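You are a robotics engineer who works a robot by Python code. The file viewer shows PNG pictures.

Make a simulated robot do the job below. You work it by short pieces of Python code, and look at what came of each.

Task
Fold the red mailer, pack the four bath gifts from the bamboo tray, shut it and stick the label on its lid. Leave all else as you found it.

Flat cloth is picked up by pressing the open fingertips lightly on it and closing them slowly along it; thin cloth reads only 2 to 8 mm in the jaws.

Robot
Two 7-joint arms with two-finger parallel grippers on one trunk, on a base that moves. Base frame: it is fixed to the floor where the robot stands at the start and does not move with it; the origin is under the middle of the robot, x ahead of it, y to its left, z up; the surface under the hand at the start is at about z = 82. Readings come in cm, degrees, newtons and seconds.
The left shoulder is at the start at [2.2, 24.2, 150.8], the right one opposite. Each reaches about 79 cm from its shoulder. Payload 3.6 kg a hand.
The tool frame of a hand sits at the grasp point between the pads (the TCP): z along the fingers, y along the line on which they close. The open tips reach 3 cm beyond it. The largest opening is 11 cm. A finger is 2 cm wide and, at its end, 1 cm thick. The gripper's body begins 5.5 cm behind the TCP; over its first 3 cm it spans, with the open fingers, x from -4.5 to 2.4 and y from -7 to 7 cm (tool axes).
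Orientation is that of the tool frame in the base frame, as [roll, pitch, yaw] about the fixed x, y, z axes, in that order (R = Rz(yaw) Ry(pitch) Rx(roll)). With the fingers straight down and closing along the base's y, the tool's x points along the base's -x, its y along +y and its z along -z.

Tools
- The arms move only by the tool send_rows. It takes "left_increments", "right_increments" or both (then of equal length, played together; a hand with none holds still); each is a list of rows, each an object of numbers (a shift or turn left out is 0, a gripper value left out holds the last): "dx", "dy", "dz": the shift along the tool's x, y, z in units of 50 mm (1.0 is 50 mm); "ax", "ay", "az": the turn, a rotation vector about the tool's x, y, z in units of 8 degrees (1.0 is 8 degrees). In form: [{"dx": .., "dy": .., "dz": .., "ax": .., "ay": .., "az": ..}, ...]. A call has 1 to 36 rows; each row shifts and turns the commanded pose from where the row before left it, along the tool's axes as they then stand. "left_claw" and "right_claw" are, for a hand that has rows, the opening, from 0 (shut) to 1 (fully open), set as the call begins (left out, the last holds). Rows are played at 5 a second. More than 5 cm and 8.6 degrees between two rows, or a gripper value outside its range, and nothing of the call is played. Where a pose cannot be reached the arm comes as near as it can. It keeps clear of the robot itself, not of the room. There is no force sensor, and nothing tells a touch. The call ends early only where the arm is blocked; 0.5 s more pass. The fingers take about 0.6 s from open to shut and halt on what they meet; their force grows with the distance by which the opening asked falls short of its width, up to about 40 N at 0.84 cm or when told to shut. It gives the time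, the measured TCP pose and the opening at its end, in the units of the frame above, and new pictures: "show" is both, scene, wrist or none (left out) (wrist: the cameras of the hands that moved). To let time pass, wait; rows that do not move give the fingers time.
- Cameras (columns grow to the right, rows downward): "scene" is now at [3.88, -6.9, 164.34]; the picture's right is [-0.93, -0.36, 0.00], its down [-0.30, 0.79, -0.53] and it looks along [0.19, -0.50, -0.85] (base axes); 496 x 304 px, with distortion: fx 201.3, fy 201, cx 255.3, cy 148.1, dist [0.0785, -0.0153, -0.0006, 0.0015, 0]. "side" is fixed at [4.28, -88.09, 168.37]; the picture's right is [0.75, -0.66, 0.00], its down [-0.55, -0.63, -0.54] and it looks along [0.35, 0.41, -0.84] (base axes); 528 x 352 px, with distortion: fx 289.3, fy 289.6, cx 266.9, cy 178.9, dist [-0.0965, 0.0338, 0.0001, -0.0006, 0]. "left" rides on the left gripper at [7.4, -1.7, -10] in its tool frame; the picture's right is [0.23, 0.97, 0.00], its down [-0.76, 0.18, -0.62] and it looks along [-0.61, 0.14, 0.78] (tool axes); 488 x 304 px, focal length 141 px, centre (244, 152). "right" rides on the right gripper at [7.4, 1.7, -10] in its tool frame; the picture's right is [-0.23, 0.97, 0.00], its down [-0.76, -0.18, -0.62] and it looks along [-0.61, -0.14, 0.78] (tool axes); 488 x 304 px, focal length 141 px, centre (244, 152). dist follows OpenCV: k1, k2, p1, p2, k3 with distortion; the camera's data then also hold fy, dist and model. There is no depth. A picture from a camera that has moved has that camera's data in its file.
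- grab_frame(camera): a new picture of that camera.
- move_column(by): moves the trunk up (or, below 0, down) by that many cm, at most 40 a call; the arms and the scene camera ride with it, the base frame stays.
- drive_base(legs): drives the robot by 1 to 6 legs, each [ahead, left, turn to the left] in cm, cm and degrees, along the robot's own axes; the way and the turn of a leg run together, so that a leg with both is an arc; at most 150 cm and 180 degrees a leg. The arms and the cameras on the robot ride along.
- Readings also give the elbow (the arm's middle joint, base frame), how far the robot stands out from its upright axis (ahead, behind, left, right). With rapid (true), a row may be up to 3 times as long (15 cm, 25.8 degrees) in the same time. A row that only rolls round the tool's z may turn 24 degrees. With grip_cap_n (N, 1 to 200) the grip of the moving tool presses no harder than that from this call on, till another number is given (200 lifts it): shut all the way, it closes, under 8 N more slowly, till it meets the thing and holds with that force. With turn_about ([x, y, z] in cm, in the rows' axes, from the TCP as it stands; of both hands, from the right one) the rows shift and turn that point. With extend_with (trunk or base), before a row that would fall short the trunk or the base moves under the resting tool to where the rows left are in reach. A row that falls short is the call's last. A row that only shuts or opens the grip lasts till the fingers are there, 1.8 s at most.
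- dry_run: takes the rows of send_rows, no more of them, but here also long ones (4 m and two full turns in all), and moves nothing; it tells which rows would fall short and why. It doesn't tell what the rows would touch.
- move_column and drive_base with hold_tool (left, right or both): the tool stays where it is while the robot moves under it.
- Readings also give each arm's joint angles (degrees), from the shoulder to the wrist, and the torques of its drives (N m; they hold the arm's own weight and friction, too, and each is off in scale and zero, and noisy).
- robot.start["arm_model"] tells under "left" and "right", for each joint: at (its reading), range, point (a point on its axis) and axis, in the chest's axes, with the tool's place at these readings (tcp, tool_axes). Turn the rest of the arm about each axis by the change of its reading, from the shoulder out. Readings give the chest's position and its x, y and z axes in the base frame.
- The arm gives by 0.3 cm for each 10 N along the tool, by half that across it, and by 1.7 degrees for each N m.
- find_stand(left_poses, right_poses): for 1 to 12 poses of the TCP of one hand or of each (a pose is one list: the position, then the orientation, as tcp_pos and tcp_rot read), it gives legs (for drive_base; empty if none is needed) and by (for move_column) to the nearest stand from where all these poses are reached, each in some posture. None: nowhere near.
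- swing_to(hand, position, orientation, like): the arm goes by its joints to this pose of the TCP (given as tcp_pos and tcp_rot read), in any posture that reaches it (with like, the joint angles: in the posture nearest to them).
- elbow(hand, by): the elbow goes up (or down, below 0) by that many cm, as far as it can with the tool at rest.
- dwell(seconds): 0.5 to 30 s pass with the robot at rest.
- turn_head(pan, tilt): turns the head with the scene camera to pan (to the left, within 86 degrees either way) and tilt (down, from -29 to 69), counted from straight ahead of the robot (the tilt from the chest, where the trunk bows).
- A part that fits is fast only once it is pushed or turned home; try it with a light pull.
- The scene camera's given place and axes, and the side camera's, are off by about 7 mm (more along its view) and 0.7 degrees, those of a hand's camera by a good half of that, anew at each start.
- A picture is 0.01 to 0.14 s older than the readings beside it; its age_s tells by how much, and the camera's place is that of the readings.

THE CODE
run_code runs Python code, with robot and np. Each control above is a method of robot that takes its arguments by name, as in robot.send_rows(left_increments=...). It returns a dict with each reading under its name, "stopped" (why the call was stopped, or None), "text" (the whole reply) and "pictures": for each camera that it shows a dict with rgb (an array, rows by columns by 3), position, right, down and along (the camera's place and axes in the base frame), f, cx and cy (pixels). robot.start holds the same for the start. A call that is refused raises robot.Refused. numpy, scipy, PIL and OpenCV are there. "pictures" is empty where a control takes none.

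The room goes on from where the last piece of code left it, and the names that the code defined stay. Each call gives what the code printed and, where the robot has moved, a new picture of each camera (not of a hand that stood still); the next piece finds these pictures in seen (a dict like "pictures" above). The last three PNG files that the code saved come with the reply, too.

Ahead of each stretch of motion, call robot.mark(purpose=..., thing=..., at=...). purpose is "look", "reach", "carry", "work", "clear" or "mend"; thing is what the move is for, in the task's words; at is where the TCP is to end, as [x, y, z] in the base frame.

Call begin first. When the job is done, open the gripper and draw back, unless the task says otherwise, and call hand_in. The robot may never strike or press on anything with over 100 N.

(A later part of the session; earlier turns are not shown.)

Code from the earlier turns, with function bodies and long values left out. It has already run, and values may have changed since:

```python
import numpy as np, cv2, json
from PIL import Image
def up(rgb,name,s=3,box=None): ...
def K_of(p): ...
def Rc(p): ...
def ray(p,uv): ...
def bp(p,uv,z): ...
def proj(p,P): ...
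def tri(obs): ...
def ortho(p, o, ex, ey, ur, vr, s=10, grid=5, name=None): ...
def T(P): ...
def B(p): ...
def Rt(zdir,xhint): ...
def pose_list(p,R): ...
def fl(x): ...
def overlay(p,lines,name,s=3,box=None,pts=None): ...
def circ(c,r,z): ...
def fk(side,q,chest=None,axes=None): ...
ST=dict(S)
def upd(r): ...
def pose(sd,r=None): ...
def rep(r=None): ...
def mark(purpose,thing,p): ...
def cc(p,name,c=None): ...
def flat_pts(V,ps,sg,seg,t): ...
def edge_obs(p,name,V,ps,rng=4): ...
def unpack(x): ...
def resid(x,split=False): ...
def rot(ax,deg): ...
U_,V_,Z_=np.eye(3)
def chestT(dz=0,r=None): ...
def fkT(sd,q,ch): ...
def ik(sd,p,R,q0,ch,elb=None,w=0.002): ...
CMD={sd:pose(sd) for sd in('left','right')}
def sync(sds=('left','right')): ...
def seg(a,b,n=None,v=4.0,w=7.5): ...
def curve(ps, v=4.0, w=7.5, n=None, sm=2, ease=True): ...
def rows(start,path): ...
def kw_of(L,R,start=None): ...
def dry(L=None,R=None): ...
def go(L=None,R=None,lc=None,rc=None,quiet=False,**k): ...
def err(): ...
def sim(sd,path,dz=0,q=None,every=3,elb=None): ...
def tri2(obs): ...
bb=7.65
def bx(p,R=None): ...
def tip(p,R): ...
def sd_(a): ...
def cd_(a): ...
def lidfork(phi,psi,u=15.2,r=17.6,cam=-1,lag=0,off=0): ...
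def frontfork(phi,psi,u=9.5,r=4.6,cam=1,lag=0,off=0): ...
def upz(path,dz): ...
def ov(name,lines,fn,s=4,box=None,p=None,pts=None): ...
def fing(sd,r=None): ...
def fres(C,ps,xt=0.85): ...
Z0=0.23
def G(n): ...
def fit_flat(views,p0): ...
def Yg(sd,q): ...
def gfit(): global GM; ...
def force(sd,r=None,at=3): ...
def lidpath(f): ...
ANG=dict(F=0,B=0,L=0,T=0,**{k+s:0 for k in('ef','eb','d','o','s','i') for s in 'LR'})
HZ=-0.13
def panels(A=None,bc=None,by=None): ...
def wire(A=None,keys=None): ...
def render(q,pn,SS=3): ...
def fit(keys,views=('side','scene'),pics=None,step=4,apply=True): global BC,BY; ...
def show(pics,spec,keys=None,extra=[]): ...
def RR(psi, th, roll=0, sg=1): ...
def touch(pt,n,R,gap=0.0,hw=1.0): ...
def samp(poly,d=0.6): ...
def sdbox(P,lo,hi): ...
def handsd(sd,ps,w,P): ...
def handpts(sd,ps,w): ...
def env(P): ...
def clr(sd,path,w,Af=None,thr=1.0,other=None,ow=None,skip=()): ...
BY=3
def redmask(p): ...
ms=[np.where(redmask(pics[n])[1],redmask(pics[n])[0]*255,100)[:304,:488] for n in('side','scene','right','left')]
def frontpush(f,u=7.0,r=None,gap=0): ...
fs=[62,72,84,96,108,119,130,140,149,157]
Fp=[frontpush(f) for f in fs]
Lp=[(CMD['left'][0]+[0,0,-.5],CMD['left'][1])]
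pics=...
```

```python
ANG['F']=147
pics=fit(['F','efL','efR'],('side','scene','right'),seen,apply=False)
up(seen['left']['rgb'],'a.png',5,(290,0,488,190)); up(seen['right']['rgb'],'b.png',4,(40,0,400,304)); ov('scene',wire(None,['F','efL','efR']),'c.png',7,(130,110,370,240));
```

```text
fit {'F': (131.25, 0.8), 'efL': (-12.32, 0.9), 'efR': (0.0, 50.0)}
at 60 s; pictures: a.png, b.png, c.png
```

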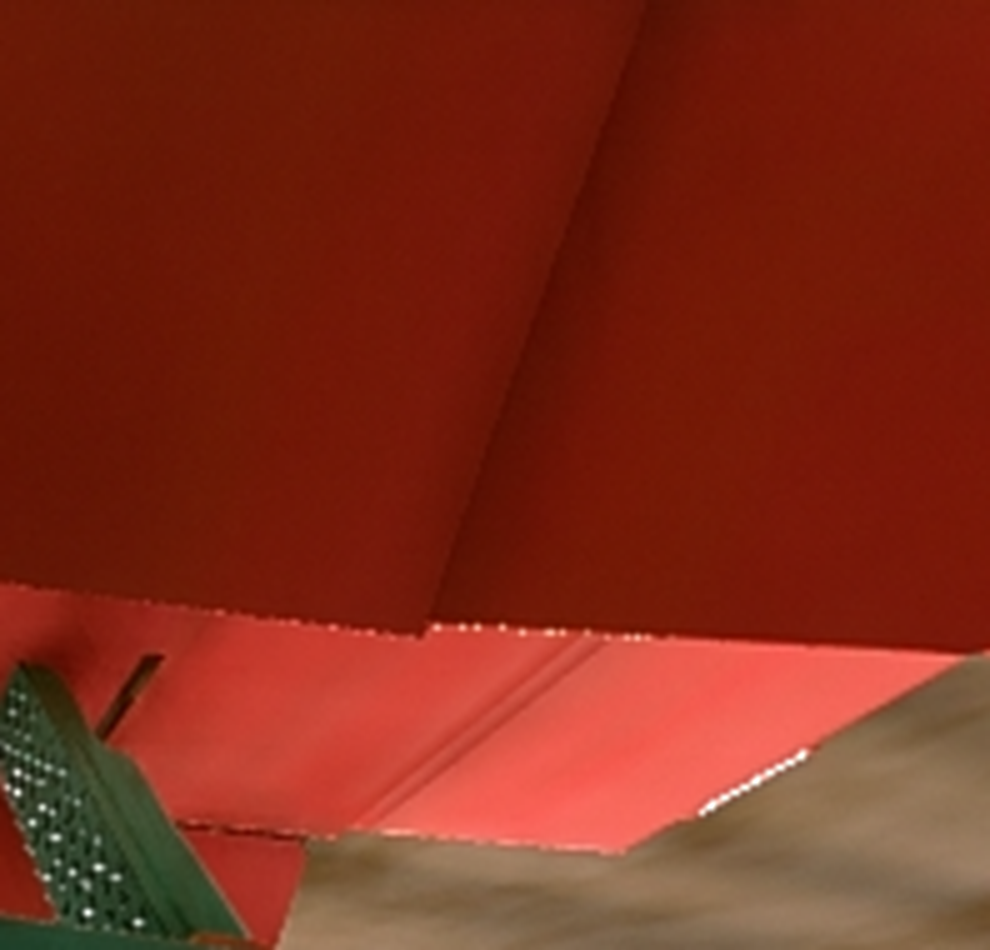

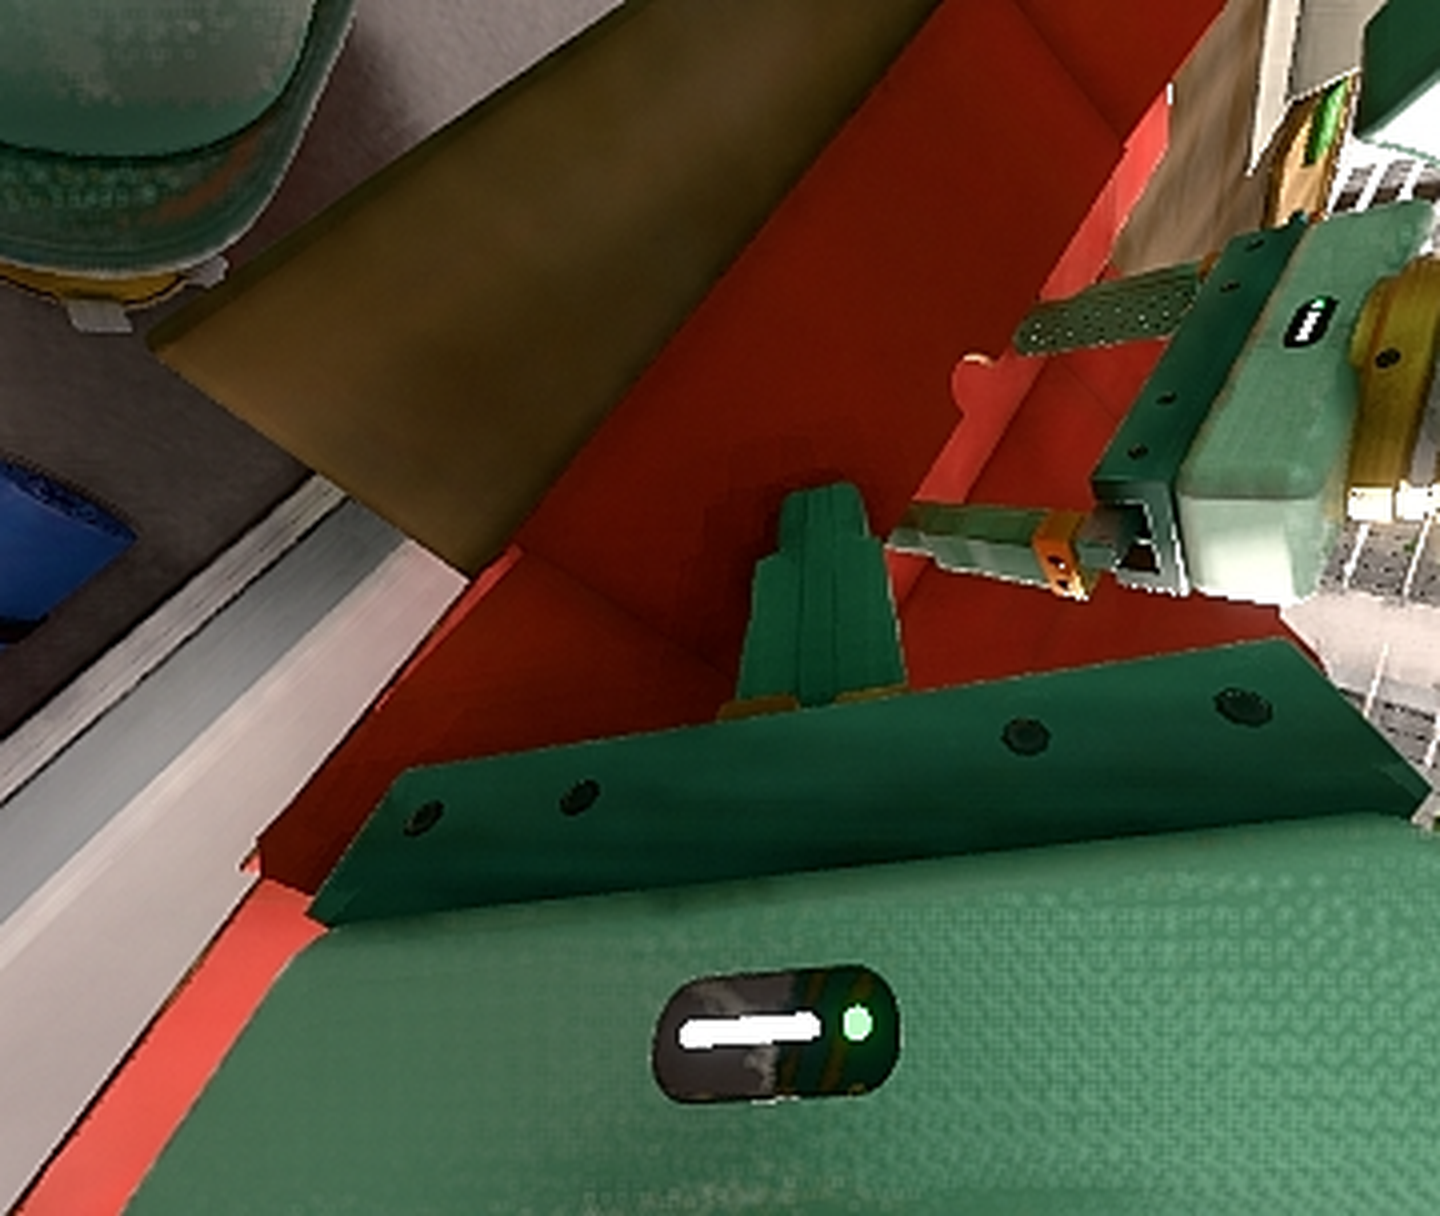

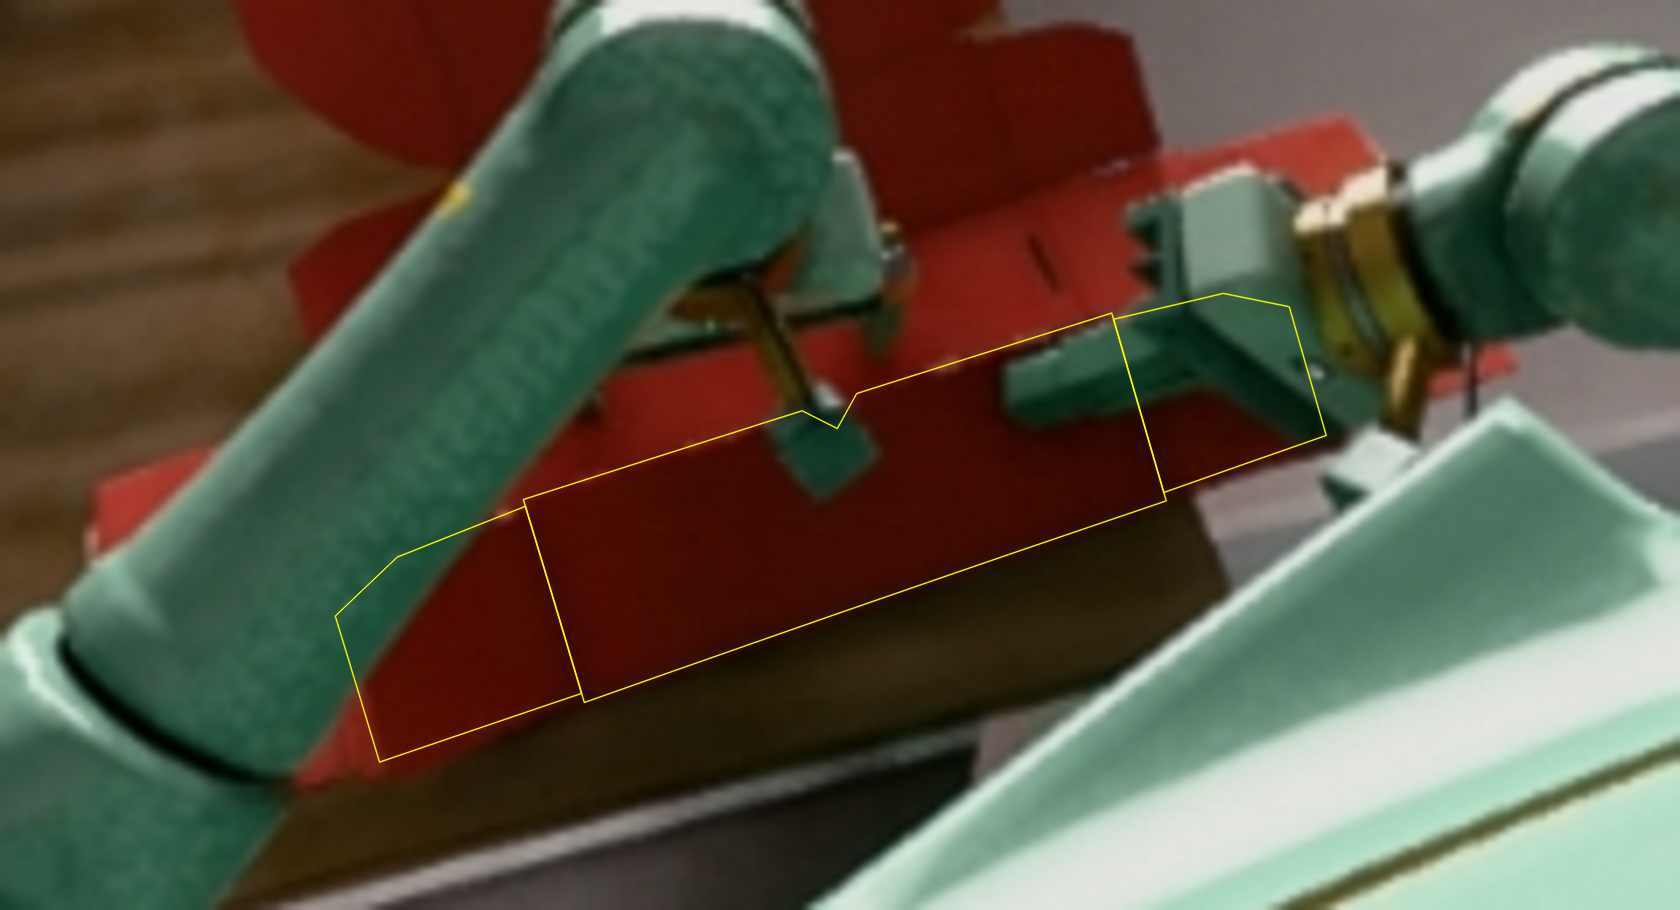

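```python
for s in(2,6):
    upd(robot.dwell(seconds=s)); print(ST['time_s'],force('right'),pose('right')[0]-CMD['right'][0],ST['right_joint torques'])
Fp=[frontpush(f,gap=g) for f,g in ((149,0),(139,.1),(128,.2),(117,.3),(106,.4),(95,.4),(84,.4),(74,.4),(66,.4),(62,.4))]
mark('clear','red mailer front wall',Fp[-1][0])
if dry(None,Fp):
    go(None,Fp); print(force('left'),force('right'))
    ANG['F']=80
    pics=fit(['u','v','yaw','B','F','L','efL'],('side','scene','right','left'))
    show(pics,[('scene',6,(120,30,380,230)),('right',2.5,None)])
```

```text
61.6 [-1.11 -9.12 11.51] [ 0.02 -0.53  0.41] [-0.04, 5.53, 5.36, -0.67, -1.75, -0.09, -0.04]
67.6 [-1.36 -9.25 11.32] [ 0.02 -0.51  0.41] [0.01, 5.35, 5.54, -0.77, -1.71, -0.08, -0.01]
dry: every row is in reach
left t 70.4 p [ 5.92 -8.2   3.29] err [ 0.15 -0.14  0.75] rerr [0.3  0.   0.36] w 11.0 elb [-16. -29.  18.] q [  47.  -15.  -68.   77.   69. -123.   95.] tq [ 3.01 -2.92 -0.12  0.34  0.91  0.72 -0.23]
right t 70.4 p [ 19.82 -24.41   5.67] err [ 0.12 -0.21 -0.36] rerr [ 0.26 -0.15  0.04] w 0.0 elb [ 41. -59.  26.] q [-62.   7.  15. 133. 122. -49.  -5.] tq [-5.97  1.19  1.49  5.32  0.66 -0.08 -0.03]
[-3.77  1.26 20.56] [-1.42  1.62 -1.69]
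fit {'u': (9.12, 0.1), 'v': (-10.95, 0.0), 'yaw': (5.41, 0.1), 'B': (36.87, 0.1), 'F': (86.63, 0.3), 'L': (-9.02, 0.1), 'efL': (-13.8, 0.6)}
at 70 s; pictures: scene, right, side, a.png, b.png
```

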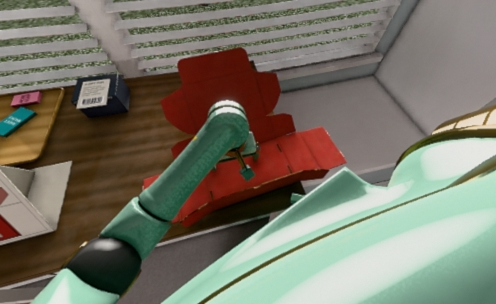

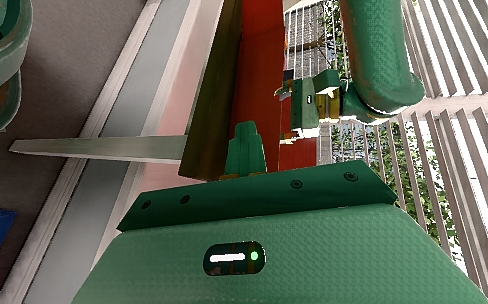

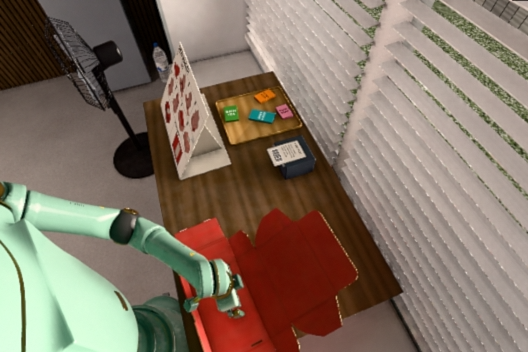

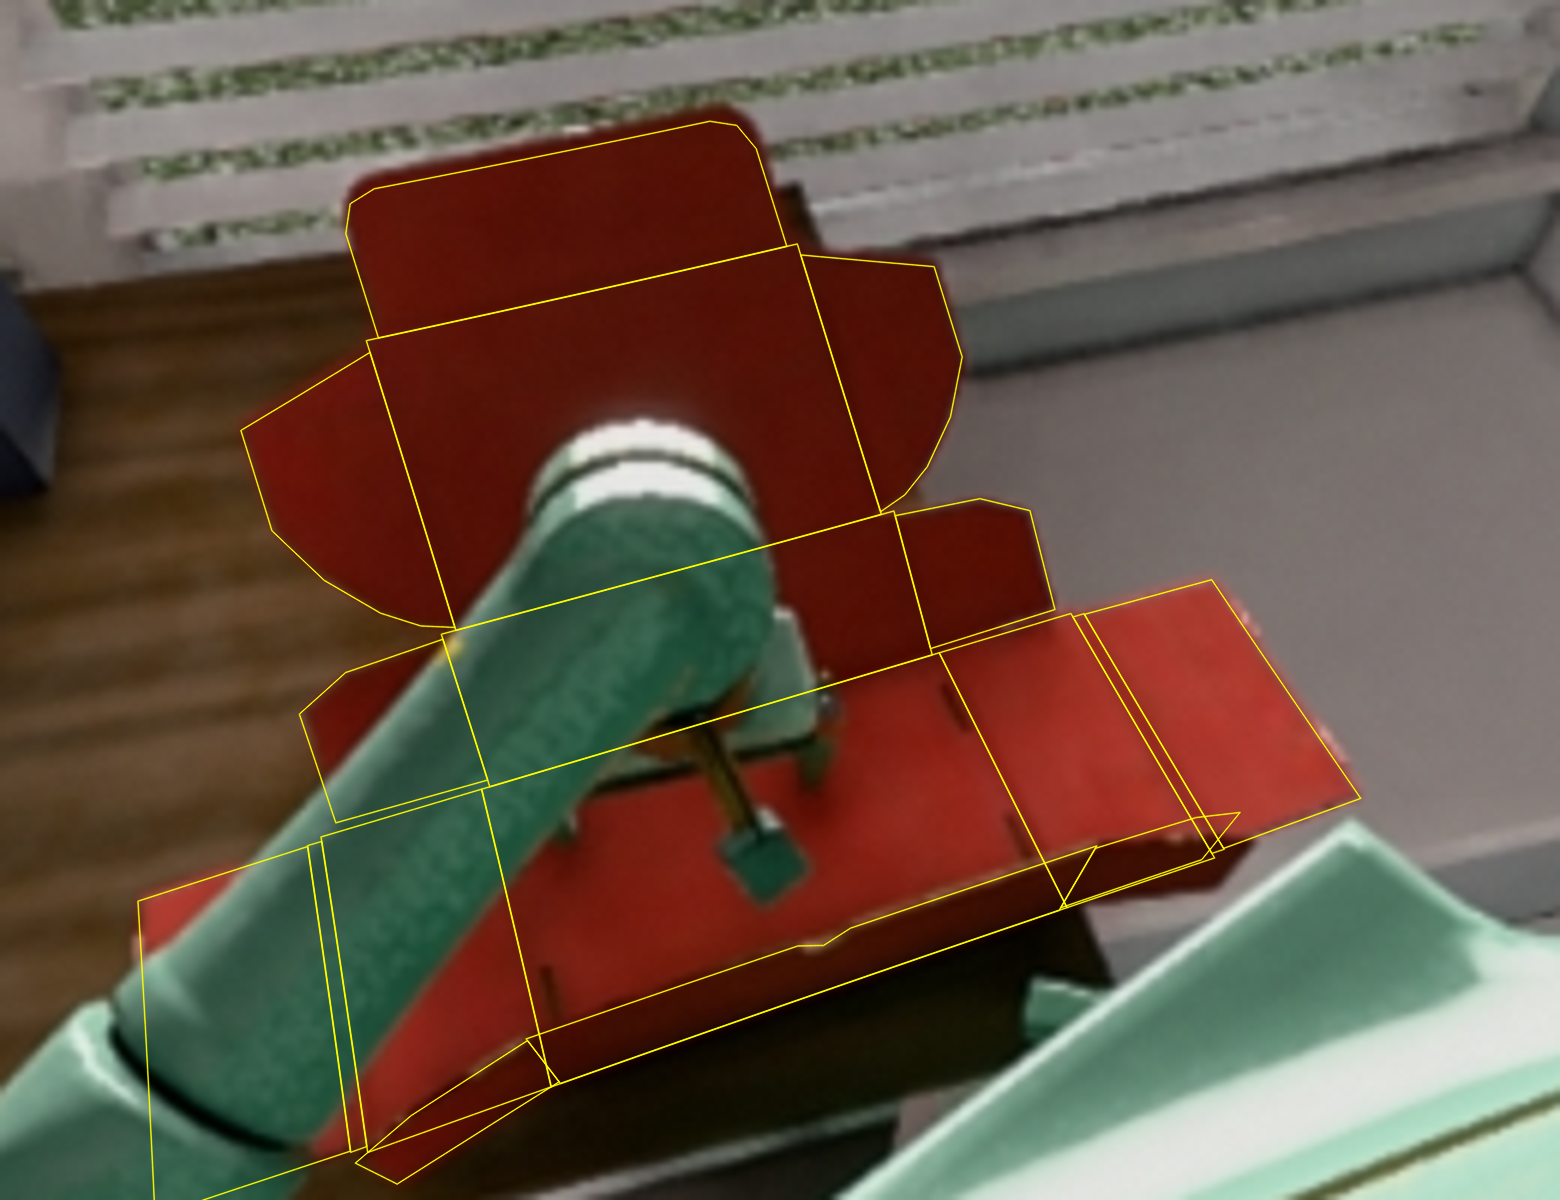

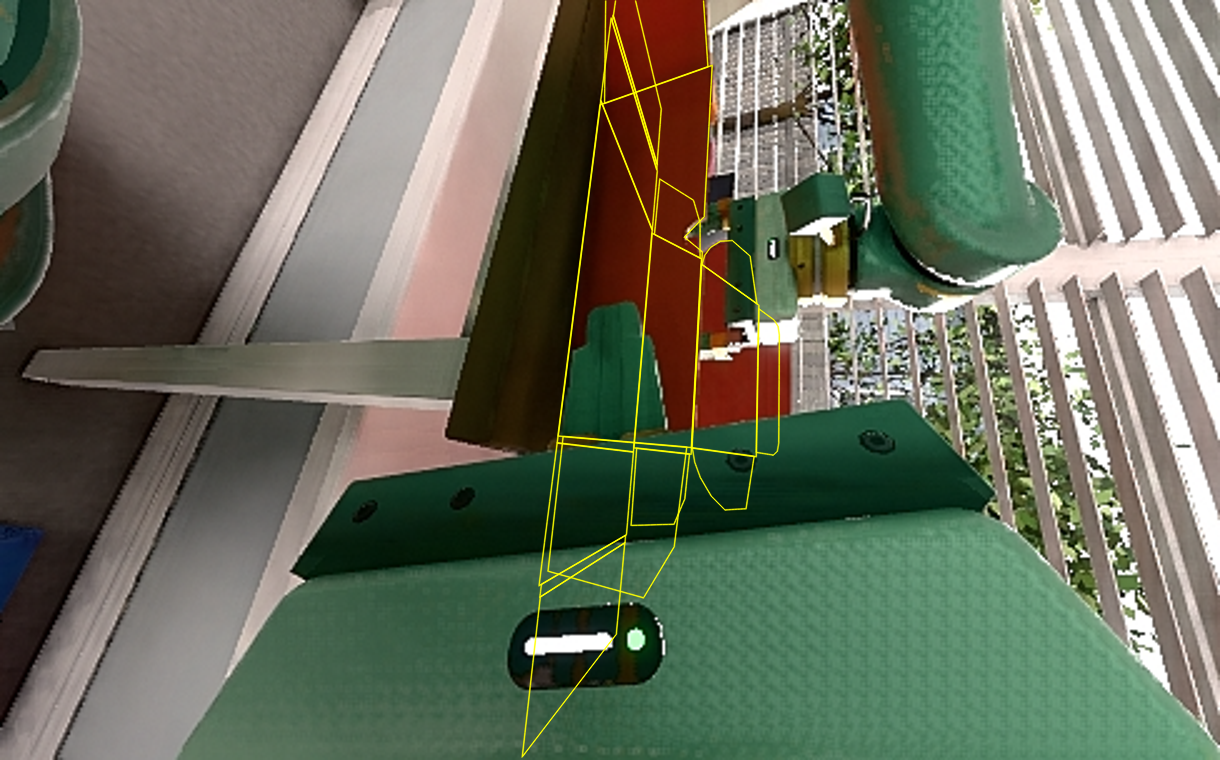

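```python
ANG.update(F=85.5,efL=-14,efR=-14,B=36,L=-4,T=-1,dR=2)
RHL=RR(0,50,90,-1); print(RHL)
def presspose(u,v,R,depth):
    low=3*-R[2,2]+abs(R[2,0]); c=np.array([u,v,0])-(3*R[:,2]-np.sign(R[2,0])*R[:,0])
    return bx([c[0],c[1],low-depth],R)
Lh=presspose(-22.3,0,RHL,.55); print(Lh[0])
c0=CMD['left']
Lp=curve([c0,(c0[0]+[0,0,3],c0[1]),bx([-11,1,8],Rt([.25,.1,-.95],[.5,-.8,0])),(Lh[0]+[0,0,4],Lh[1]),(Lh[0]+[0,0,1.4],Lh[1])],v=3.5,w=8)+seg((Lh[0]+[0,0,1.4],Lh[1]),Lh,2)
def backpush(f,u,r,psi,th,gap=0):
    return touch([u,bb+r*cd_(f),HZ+r*sd_(f)],[0,sd_(f),-cd_(f)],RR(psi,th),gap)
KEY=np.array([[33,13.2,17.2,12,-6],[45,12.5,17,8,-5],[60,11.5,16,0,-2],[75,10,14.5,-7,4],[86,9.3,11,-12,12],[94,9,7.6,-14,22],[104,8.6,6.8,-14,29],[120,8,6.6,-10,36],[140,7.5,6.3,-2,42],[160,7.2,6.0,3,45]])
def bk(f,gap=0): return backpush(f,*[np.interp(f,KEY[:,0],KEY[:,k]) for k in(1,2,3,4)],gap)
c1=CMD['right']; e=bk(33,1.8)
Rp=curve([c1,tip([15,-14,11],RR(30,15)),tip([22,0,12.5],RR(30,5)),tip([21.5,15,9],RR(25,-3)),tip([20.5,22,7.3],RR(25,-5)),e],v=4.2,w=8)
print(len(Lp),len(Rp))
clr('left',Lp,9,other=Rp,ow=0); print(); clr('right',Rp,0,other=Lp,ow=9); print()
fs=[33,40,49,58,67,75,80,84,87,90,93,97,103,110,118,127,136,144,151,156]
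Bp=[bk(f) for f in fs]
clr('right',Bp,0,lambda i:dict(B=fs[i],L=0),other=[Lh],ow=9); print()
clr('left',[Lh]*len(fs),9,lambda i:dict(B=fs[i],L=0),other=Bp,ow=0,skip=('iL',),thr=1.5) if 0 else None
dry(Lp,Rp); dry(None,Rp[1::2]+Bp)
sim('left',Lp,every=5); q=sim('right',Rp+Bp,every=4)
```

```text
[[ 0.77 -0.    0.64]
 [-0.   -1.    0.  ]
 [ 0.64 -0.   -0.77]]
[-14.23 -13.16   2.62]
18 14
0 [ 5.8 -8.1  4.2] fing/base 0.8
15 [-14.2 -13.2   4. ] fing/iL 0.9
16 [-14.2 -13.2   3.3] fing/iL 0.2, table 0.4
17 [-14.2 -13.2   2.6] fing/sL 0.7, fing/iL -0.2, table -0.3


0 [23.1 12.7  7.9] fing/dR -0.3
1 [22.8 11.7  9.6] fing/dR -0.3
2 [22.4  9.9 11.5] fing/L 1.0, fing/dR -0.3
3 [22.   7.8 12.9] fing/L 0.4, fing/dR -0.1
4 [21.4  5.4 13.7] fing/L 0.0, fing/dR 0.0
5 [20.8  3.3 14. ] fing/L 0.1, fing/dR 0.1, body/dR 0.3
6 [20.6  1.8 13. ] fing/L 0.2, fing/dR 0.2, body/dR -0.4
7 [20.4  0.8 12.1] fing/L 0.0, fing/dR 0.3, body/dR -0.2
8 [20.2  0.2 11.3] fing/L 0.1, fing/dR 0.4, body/dR 0.1
9 [20.1 -0.4 10.3] fing/B 0.5, fing/L 0.1, body/ebR 1.0, fing/dR 0.4, body/dR 0.4
10 [20.  -0.9  9.2] fing/B 0.0, fing/L 0.1, fing/ebR 0.7, body/ebR 0.9, fing/dR 0.5, body/dR 0.7
11 [19.8 -1.4  8.8] fing/B 0.0, fing/L 0.0, fing/ebR 0.7, body/ebR 0.9, fing/dR 0.5
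12 [19.5 -2.1  8.5] fing/B 0.1, fing/L 0.2, fing/ebR 0.8, body/ebR 0.9, fing/dR 0.8
13 [19.3 -2.9  8.4] fing/B 0.1, fing/L 0.3, fing/ebR 0.9, body/ebR 0.7, fing/dR 1.0, cam/dR 1.0
14 [19.  -3.9  8.3] fing/B 0.0, fing/L 0.5, body/ebR 0.8, cam/dR -0.1
15 [18.8 -4.9  7.9] fing/B 0.2, fing/L 0.7, cam/dR 0.1
16 [18.6 -5.9  7.4] fing/B 0.3, fing/L 0.8
17 [18.4 -6.6  6.9] fing/B 0.2, fing/L 0.9
18 [18.3 -7.2  6.2] fing/B 0.2, fing/L 0.9
19 [18.2 -7.5  5.8] fing/B 0.2, fing/L 0.9

dry: every row is in reach
dry: every row is in reach
0 [ 5.8 -8.1  4.2] q [  47.  -15.  -67.   78.   70. -125.   96.] e 0.00 elb [-16. -29.  18.] wr [  6. -11.  23.]
5 [ -1.4 -10.6   7.6] q [  41.   -1.  -54.   99.   85. -134.  129.] e 0.00 elb [-23. -33.  15.] wr [ -6. -12.  26.]
10 [ -8.5 -12.2   7.4] q [  35.   10.  -40.  104.   97. -127.  148.] e 0.00 elb [-28. -37.  13.] wr [-17. -13.  24.]
15 [-14.2 -13.2   4. ] q [  27.   16.  -28.  100.  102. -117.  153.] e 0.00 elb [-30. -42.  12.] wr [-26. -14.  19.]
17 [-14.2 -13.2   2.6] q [  26.   15.  -27.   98.   99. -116.  150.] e 0.00 elb [-30. -42.  11.] wr [-26. -14.  17.]
0 [ 21.4 -24.3   7.2] q [-64.   9.  19. 134. 127. -51.  -4.] e 0.00 elb [ 42. -58.  27.] wr [ 37. -34.  13.]
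4 [ 31.6 -15.4  12.6] q [-56.  26.  40. 121. 157. -69.   6.] e 0.00 elb [ 49. -50.  25.] wr [ 49. -23.  15.]
8 [32.4  0.7 10.2] q [-19.  40.  24.  88. 164. -81.  11.] e 0.00 elb [ 48. -34.  17.] wr [50. -6. 10.]
12 [25.  13.2  6.6] q [  31.   34.    2.   37.  164. -111.   16.] e 0.00 elb [ 38. -16.  17.] wr [44. 10.  5.]
16 [22.4  9.9 11.5] q [  23.   37.    2.   60.  164. -108.   26.] e 0.00 elb [ 40. -19.  16.] wr [41. 10. 10.]
20 [20.6  1.8 13. ] q [  13.   43.    1.   82.  160. -110.   37.] e 0.00 elb [ 44. -22.  17.] wr [39.  7. 16.]
24 [20.  -0.9  9.2] q [  10.   44.   -1.   89.  148. -108.   37.] e 0.00 elb [ 45. -23.  17.] wr [37.  5. 16.]
28 [19.  -3.9  8.3] q [   2.   45.    3.  106.  129. -100.   45.] e 0.00 elb [ 47. -26.  17.] wr [34.  0. 19.]
32 [18.3 -7.2  6.2] q [-10.  41.   7. 120. 109. -91.  56.] e 0.00 elb [ 47. -31.  16.] wr [32. -6. 19.]
33 [18.2 -7.5  5.8] q [-11.  40.   7. 121. 107. -90.  57.] e 0.00 elb [ 47. -31.  16.] wr [32. -7. 19.]
at 70 s; pictures: scene, side
```

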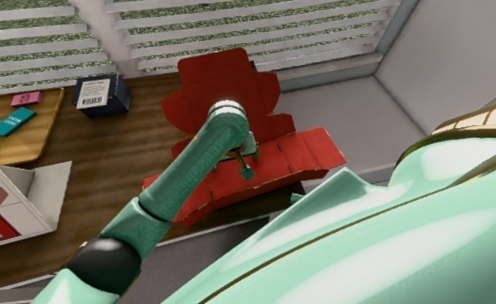

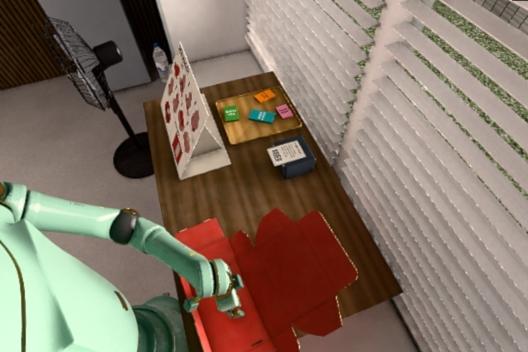

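```python
mark('reach','red mailer back wall',Rp[-1][0])
ok=go(Lp,Rp,lc=0.82); print(force('left'),force('right'))
pics=fit(['u','v','yaw','B','F','L','T'],('side','scene'))
pics['right']=G('right'); pics['left']=G('left')
show(pics,[('scene',5,(100,30,400,230)),('right',2.5,None)])
```

```text
left t 75.1 p [-14.16 -13.26   3.15] err [ 0.08 -0.1   0.53] rerr [ 0.2  -0.48 -0.08] w 9.0 elb [-29. -43.  11.] q [  25.   15.  -26.   99.  101. -118.  152.] tq [ 5.17  2.8   0.68  1.27 -1.43 -1.23 -0.16]
right t 75.1 p [23.08 13.49  6.23] err [ 0.1  -0.24 -0.15] rerr [ 0.2  -0.02 -0.21] w 0.0 elb [ 35. -14.  17.] q [  37.   27.   21.   32.  147. -124.   24.] tq [11.67  7.51  1.4   5.32  0.97  0.41  0.05]
[-0.43  1.56 13.83] [-1.97  0.31 -1.19]
fit {'u': (9.09, 0.1), 'v': (-11.09, 0.1), 'yaw': (5.16, 0.1), 'B': (34.46, 0.1), 'F': (86.75, 0.3), 'L': (-0.06, 0.2), 'T': (-7.06, 0.5)}
at 75 s; pictures: scene, right, left, side, a.png, b.png
```

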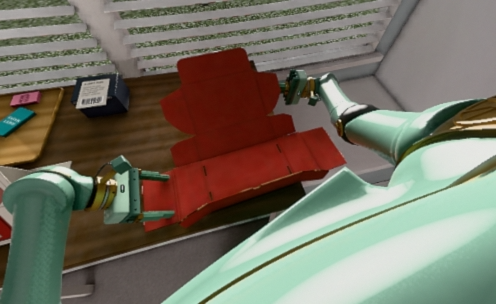

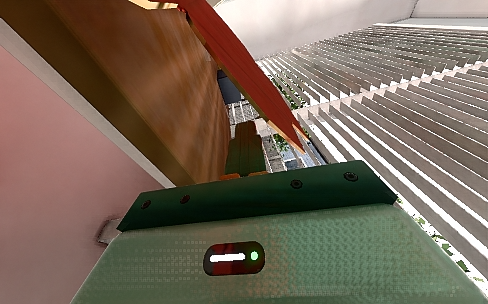

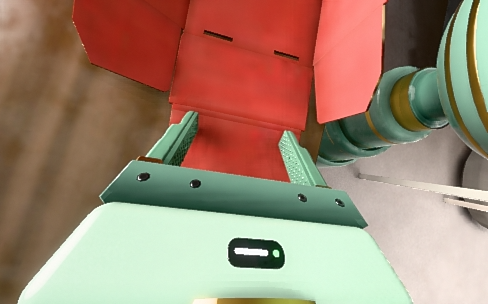

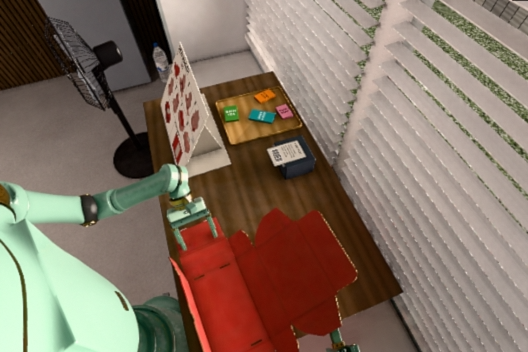

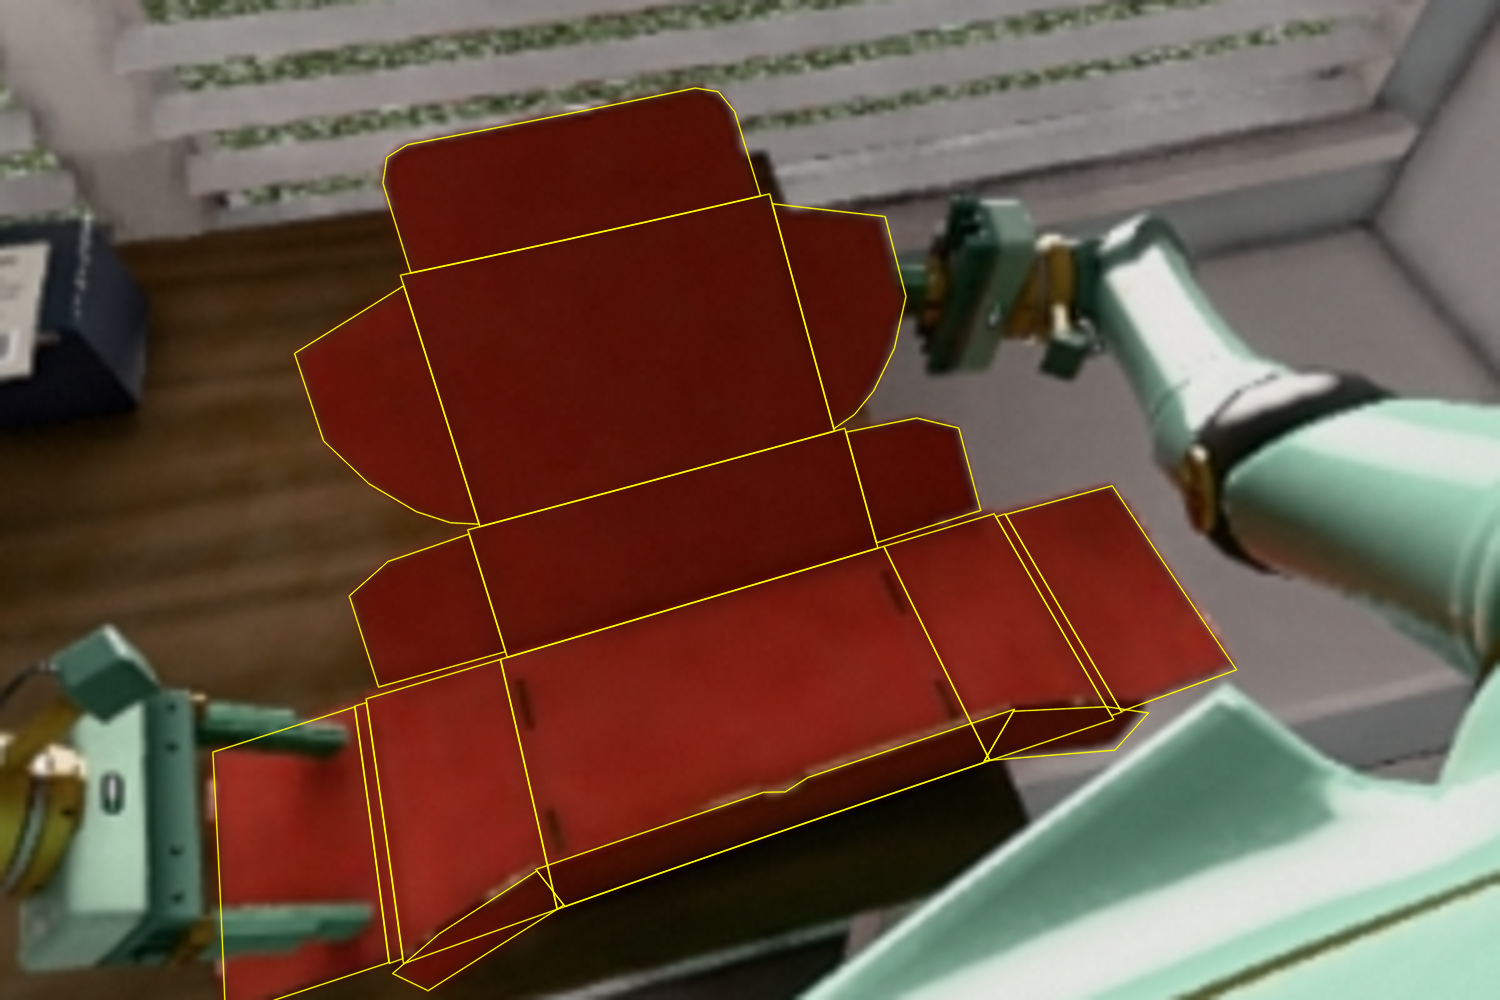

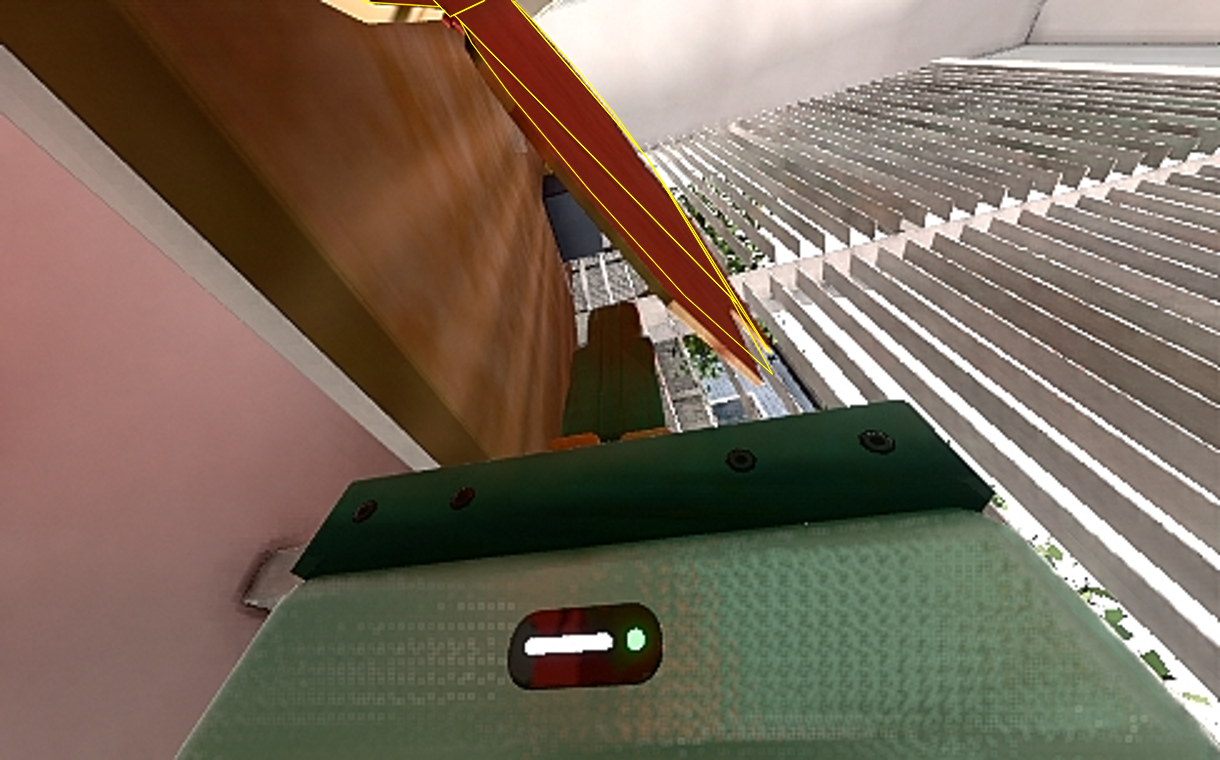

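```python
fs=[33,40,49,58,67,75,80,84,87,90,93,97,103,110,118,127,135]
Bp=[bk(f) for f in fs]
Lp=[(CMD['left'][0]+[0,0,-.2],CMD['left'][1])]
mark('work','red mailer back wall',Bp[-1][0])
if dry(Lp,Bp):
    go(Lp,Bp); print(force('left'),force('right'))
    ANG.update(B=132,L=0,T=0)
    pics=fit(['u','v','yaw','B','L','T'],('side','scene'))
    pics['right']=G('right'); pics['left']=G('left')
    show(pics,[('scene',5,(100,30,400,260)),('left',2.5,None)])
```

```text
dry: every row is in reach
left t 79.0 p [-14.21 -13.38   3.  ] err [ 0.02 -0.22  0.58] rerr [ 0.1  -0.29 -0.65] w 9.01 elb [-29. -42.  11.] q [  26.   15.  -26.   99.  101. -118.  151.] tq [ 3.92  1.66 -0.31  0.97 -1.65 -0.68  0.07]
right t 79.0 p [18.76 -6.16  7.68] err [ 0.19 -0.18  0.18] rerr [ 0.54 -0.22  0.24] w 0.0 elb [ 41. -30.  12.] q [  -2.   28.   16.  117.  119. -118.   63.] tq [2.44 4.31 1.06 5.03 1.13 0.34 0.15]
[-4.56 -2.12 18.06] [3.08 6.56 1.28]
fit {'u': (8.58, 0.2), 'v': (-10.61, 0.1), 'yaw': (6.09, 0.1), 'B': (142.37, 0.1), 'L': (-4.28, 0.1), 'T': (-3.59, 0.2)}
at 79 s; pictures: scene, right, side, a.png, b.png
```

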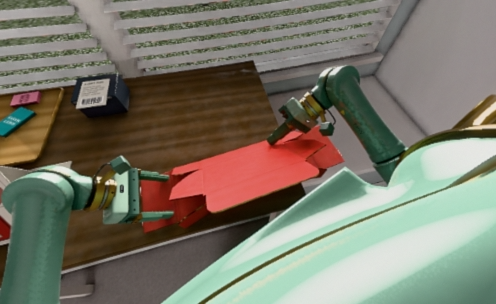

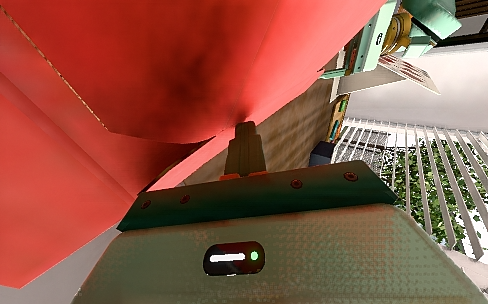

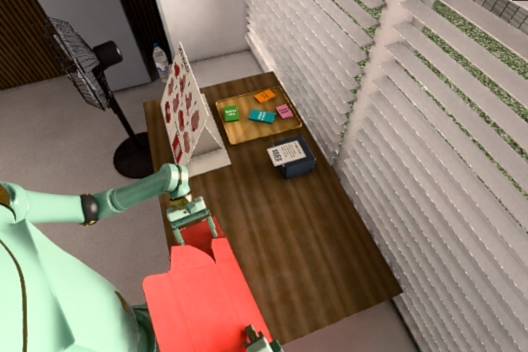

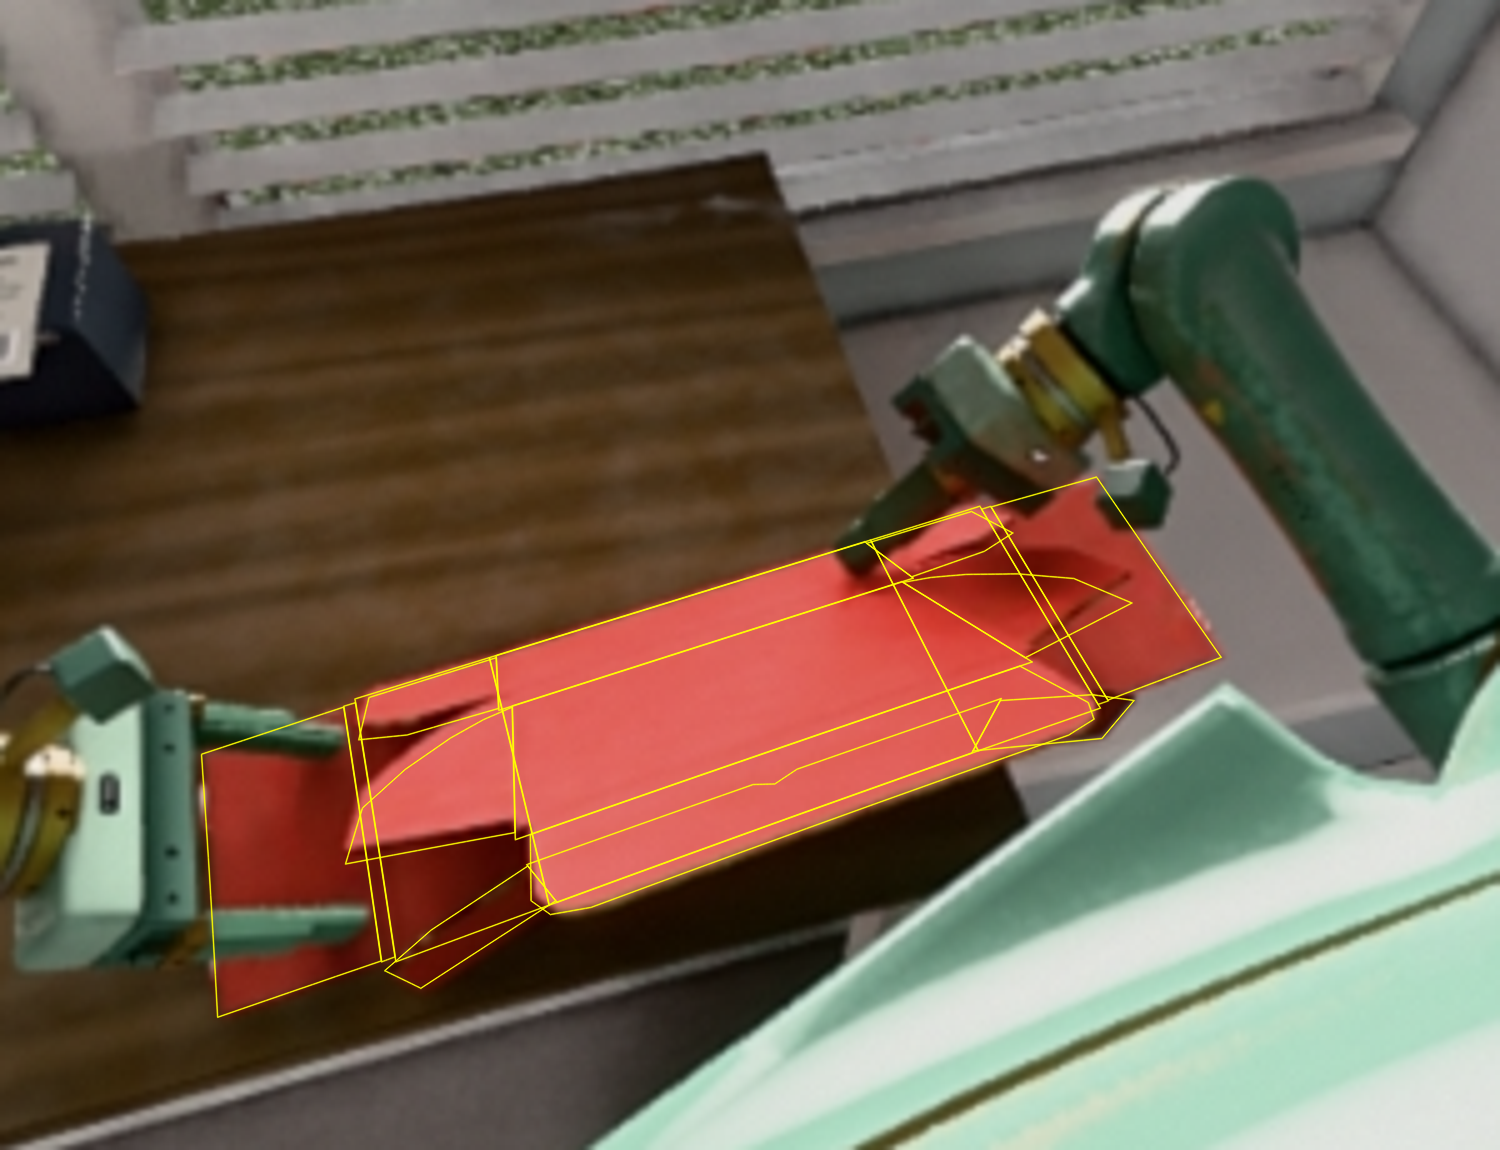

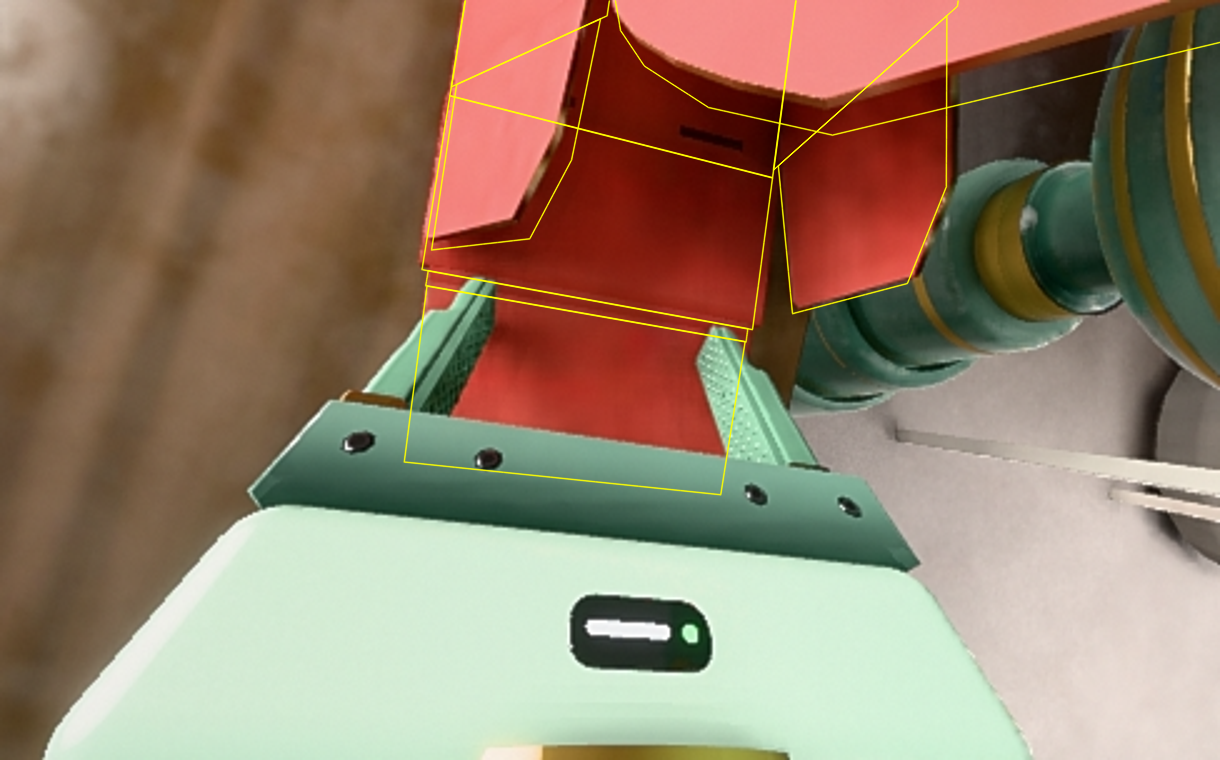

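```python
BC=np.array([9.09,-11.12,Z0]); BY=5.0
Bp=[bk(f) for f in(141,147,152,156)]
mark('work','red mailer back wall',Bp[-1][0])
go(None,Bp); print(force('left'),force('right'))
ANG.update(B=148,L=0,T=0,ebL=-15,ebR=-15)
pics={n:G(n) for n in('side','scene','left','right')}
show(pics,[('scene',5,(100,60,400,260)),('left',2.5,None),('side',5,(100,190,330,352))])
```

```text
left t 80.4 p [-14.2  -13.39   3.  ] err [ 0.03 -0.23  0.58] rerr [ 0.1  -0.29 -1.05] w 9.01 elb [-29. -42.  11.] q [  26.   15.  -26.   99.  102. -118.  151.] tq [ 4.03  1.68 -0.26  0.66 -1.64 -0.66  0.2 ]
right t 80.4 p [18.73 -7.5   6.8 ] err [0.5  0.28 1.04] rerr [ 1.18  0.56 -0.59] w 0.0 elb [ 40. -33.  11.] q [  -7.   23.   18.  124.  110. -116.   66.] tq [-7.89  1.01 -6.28 -0.5  -0.49 -2.94 -0.08]
[-4.69 -2.51 18.5 ] [ 9.16 16.38 26.88]
at 83 s; pictures: scene, right, side, a.png, b.png, c.png
```

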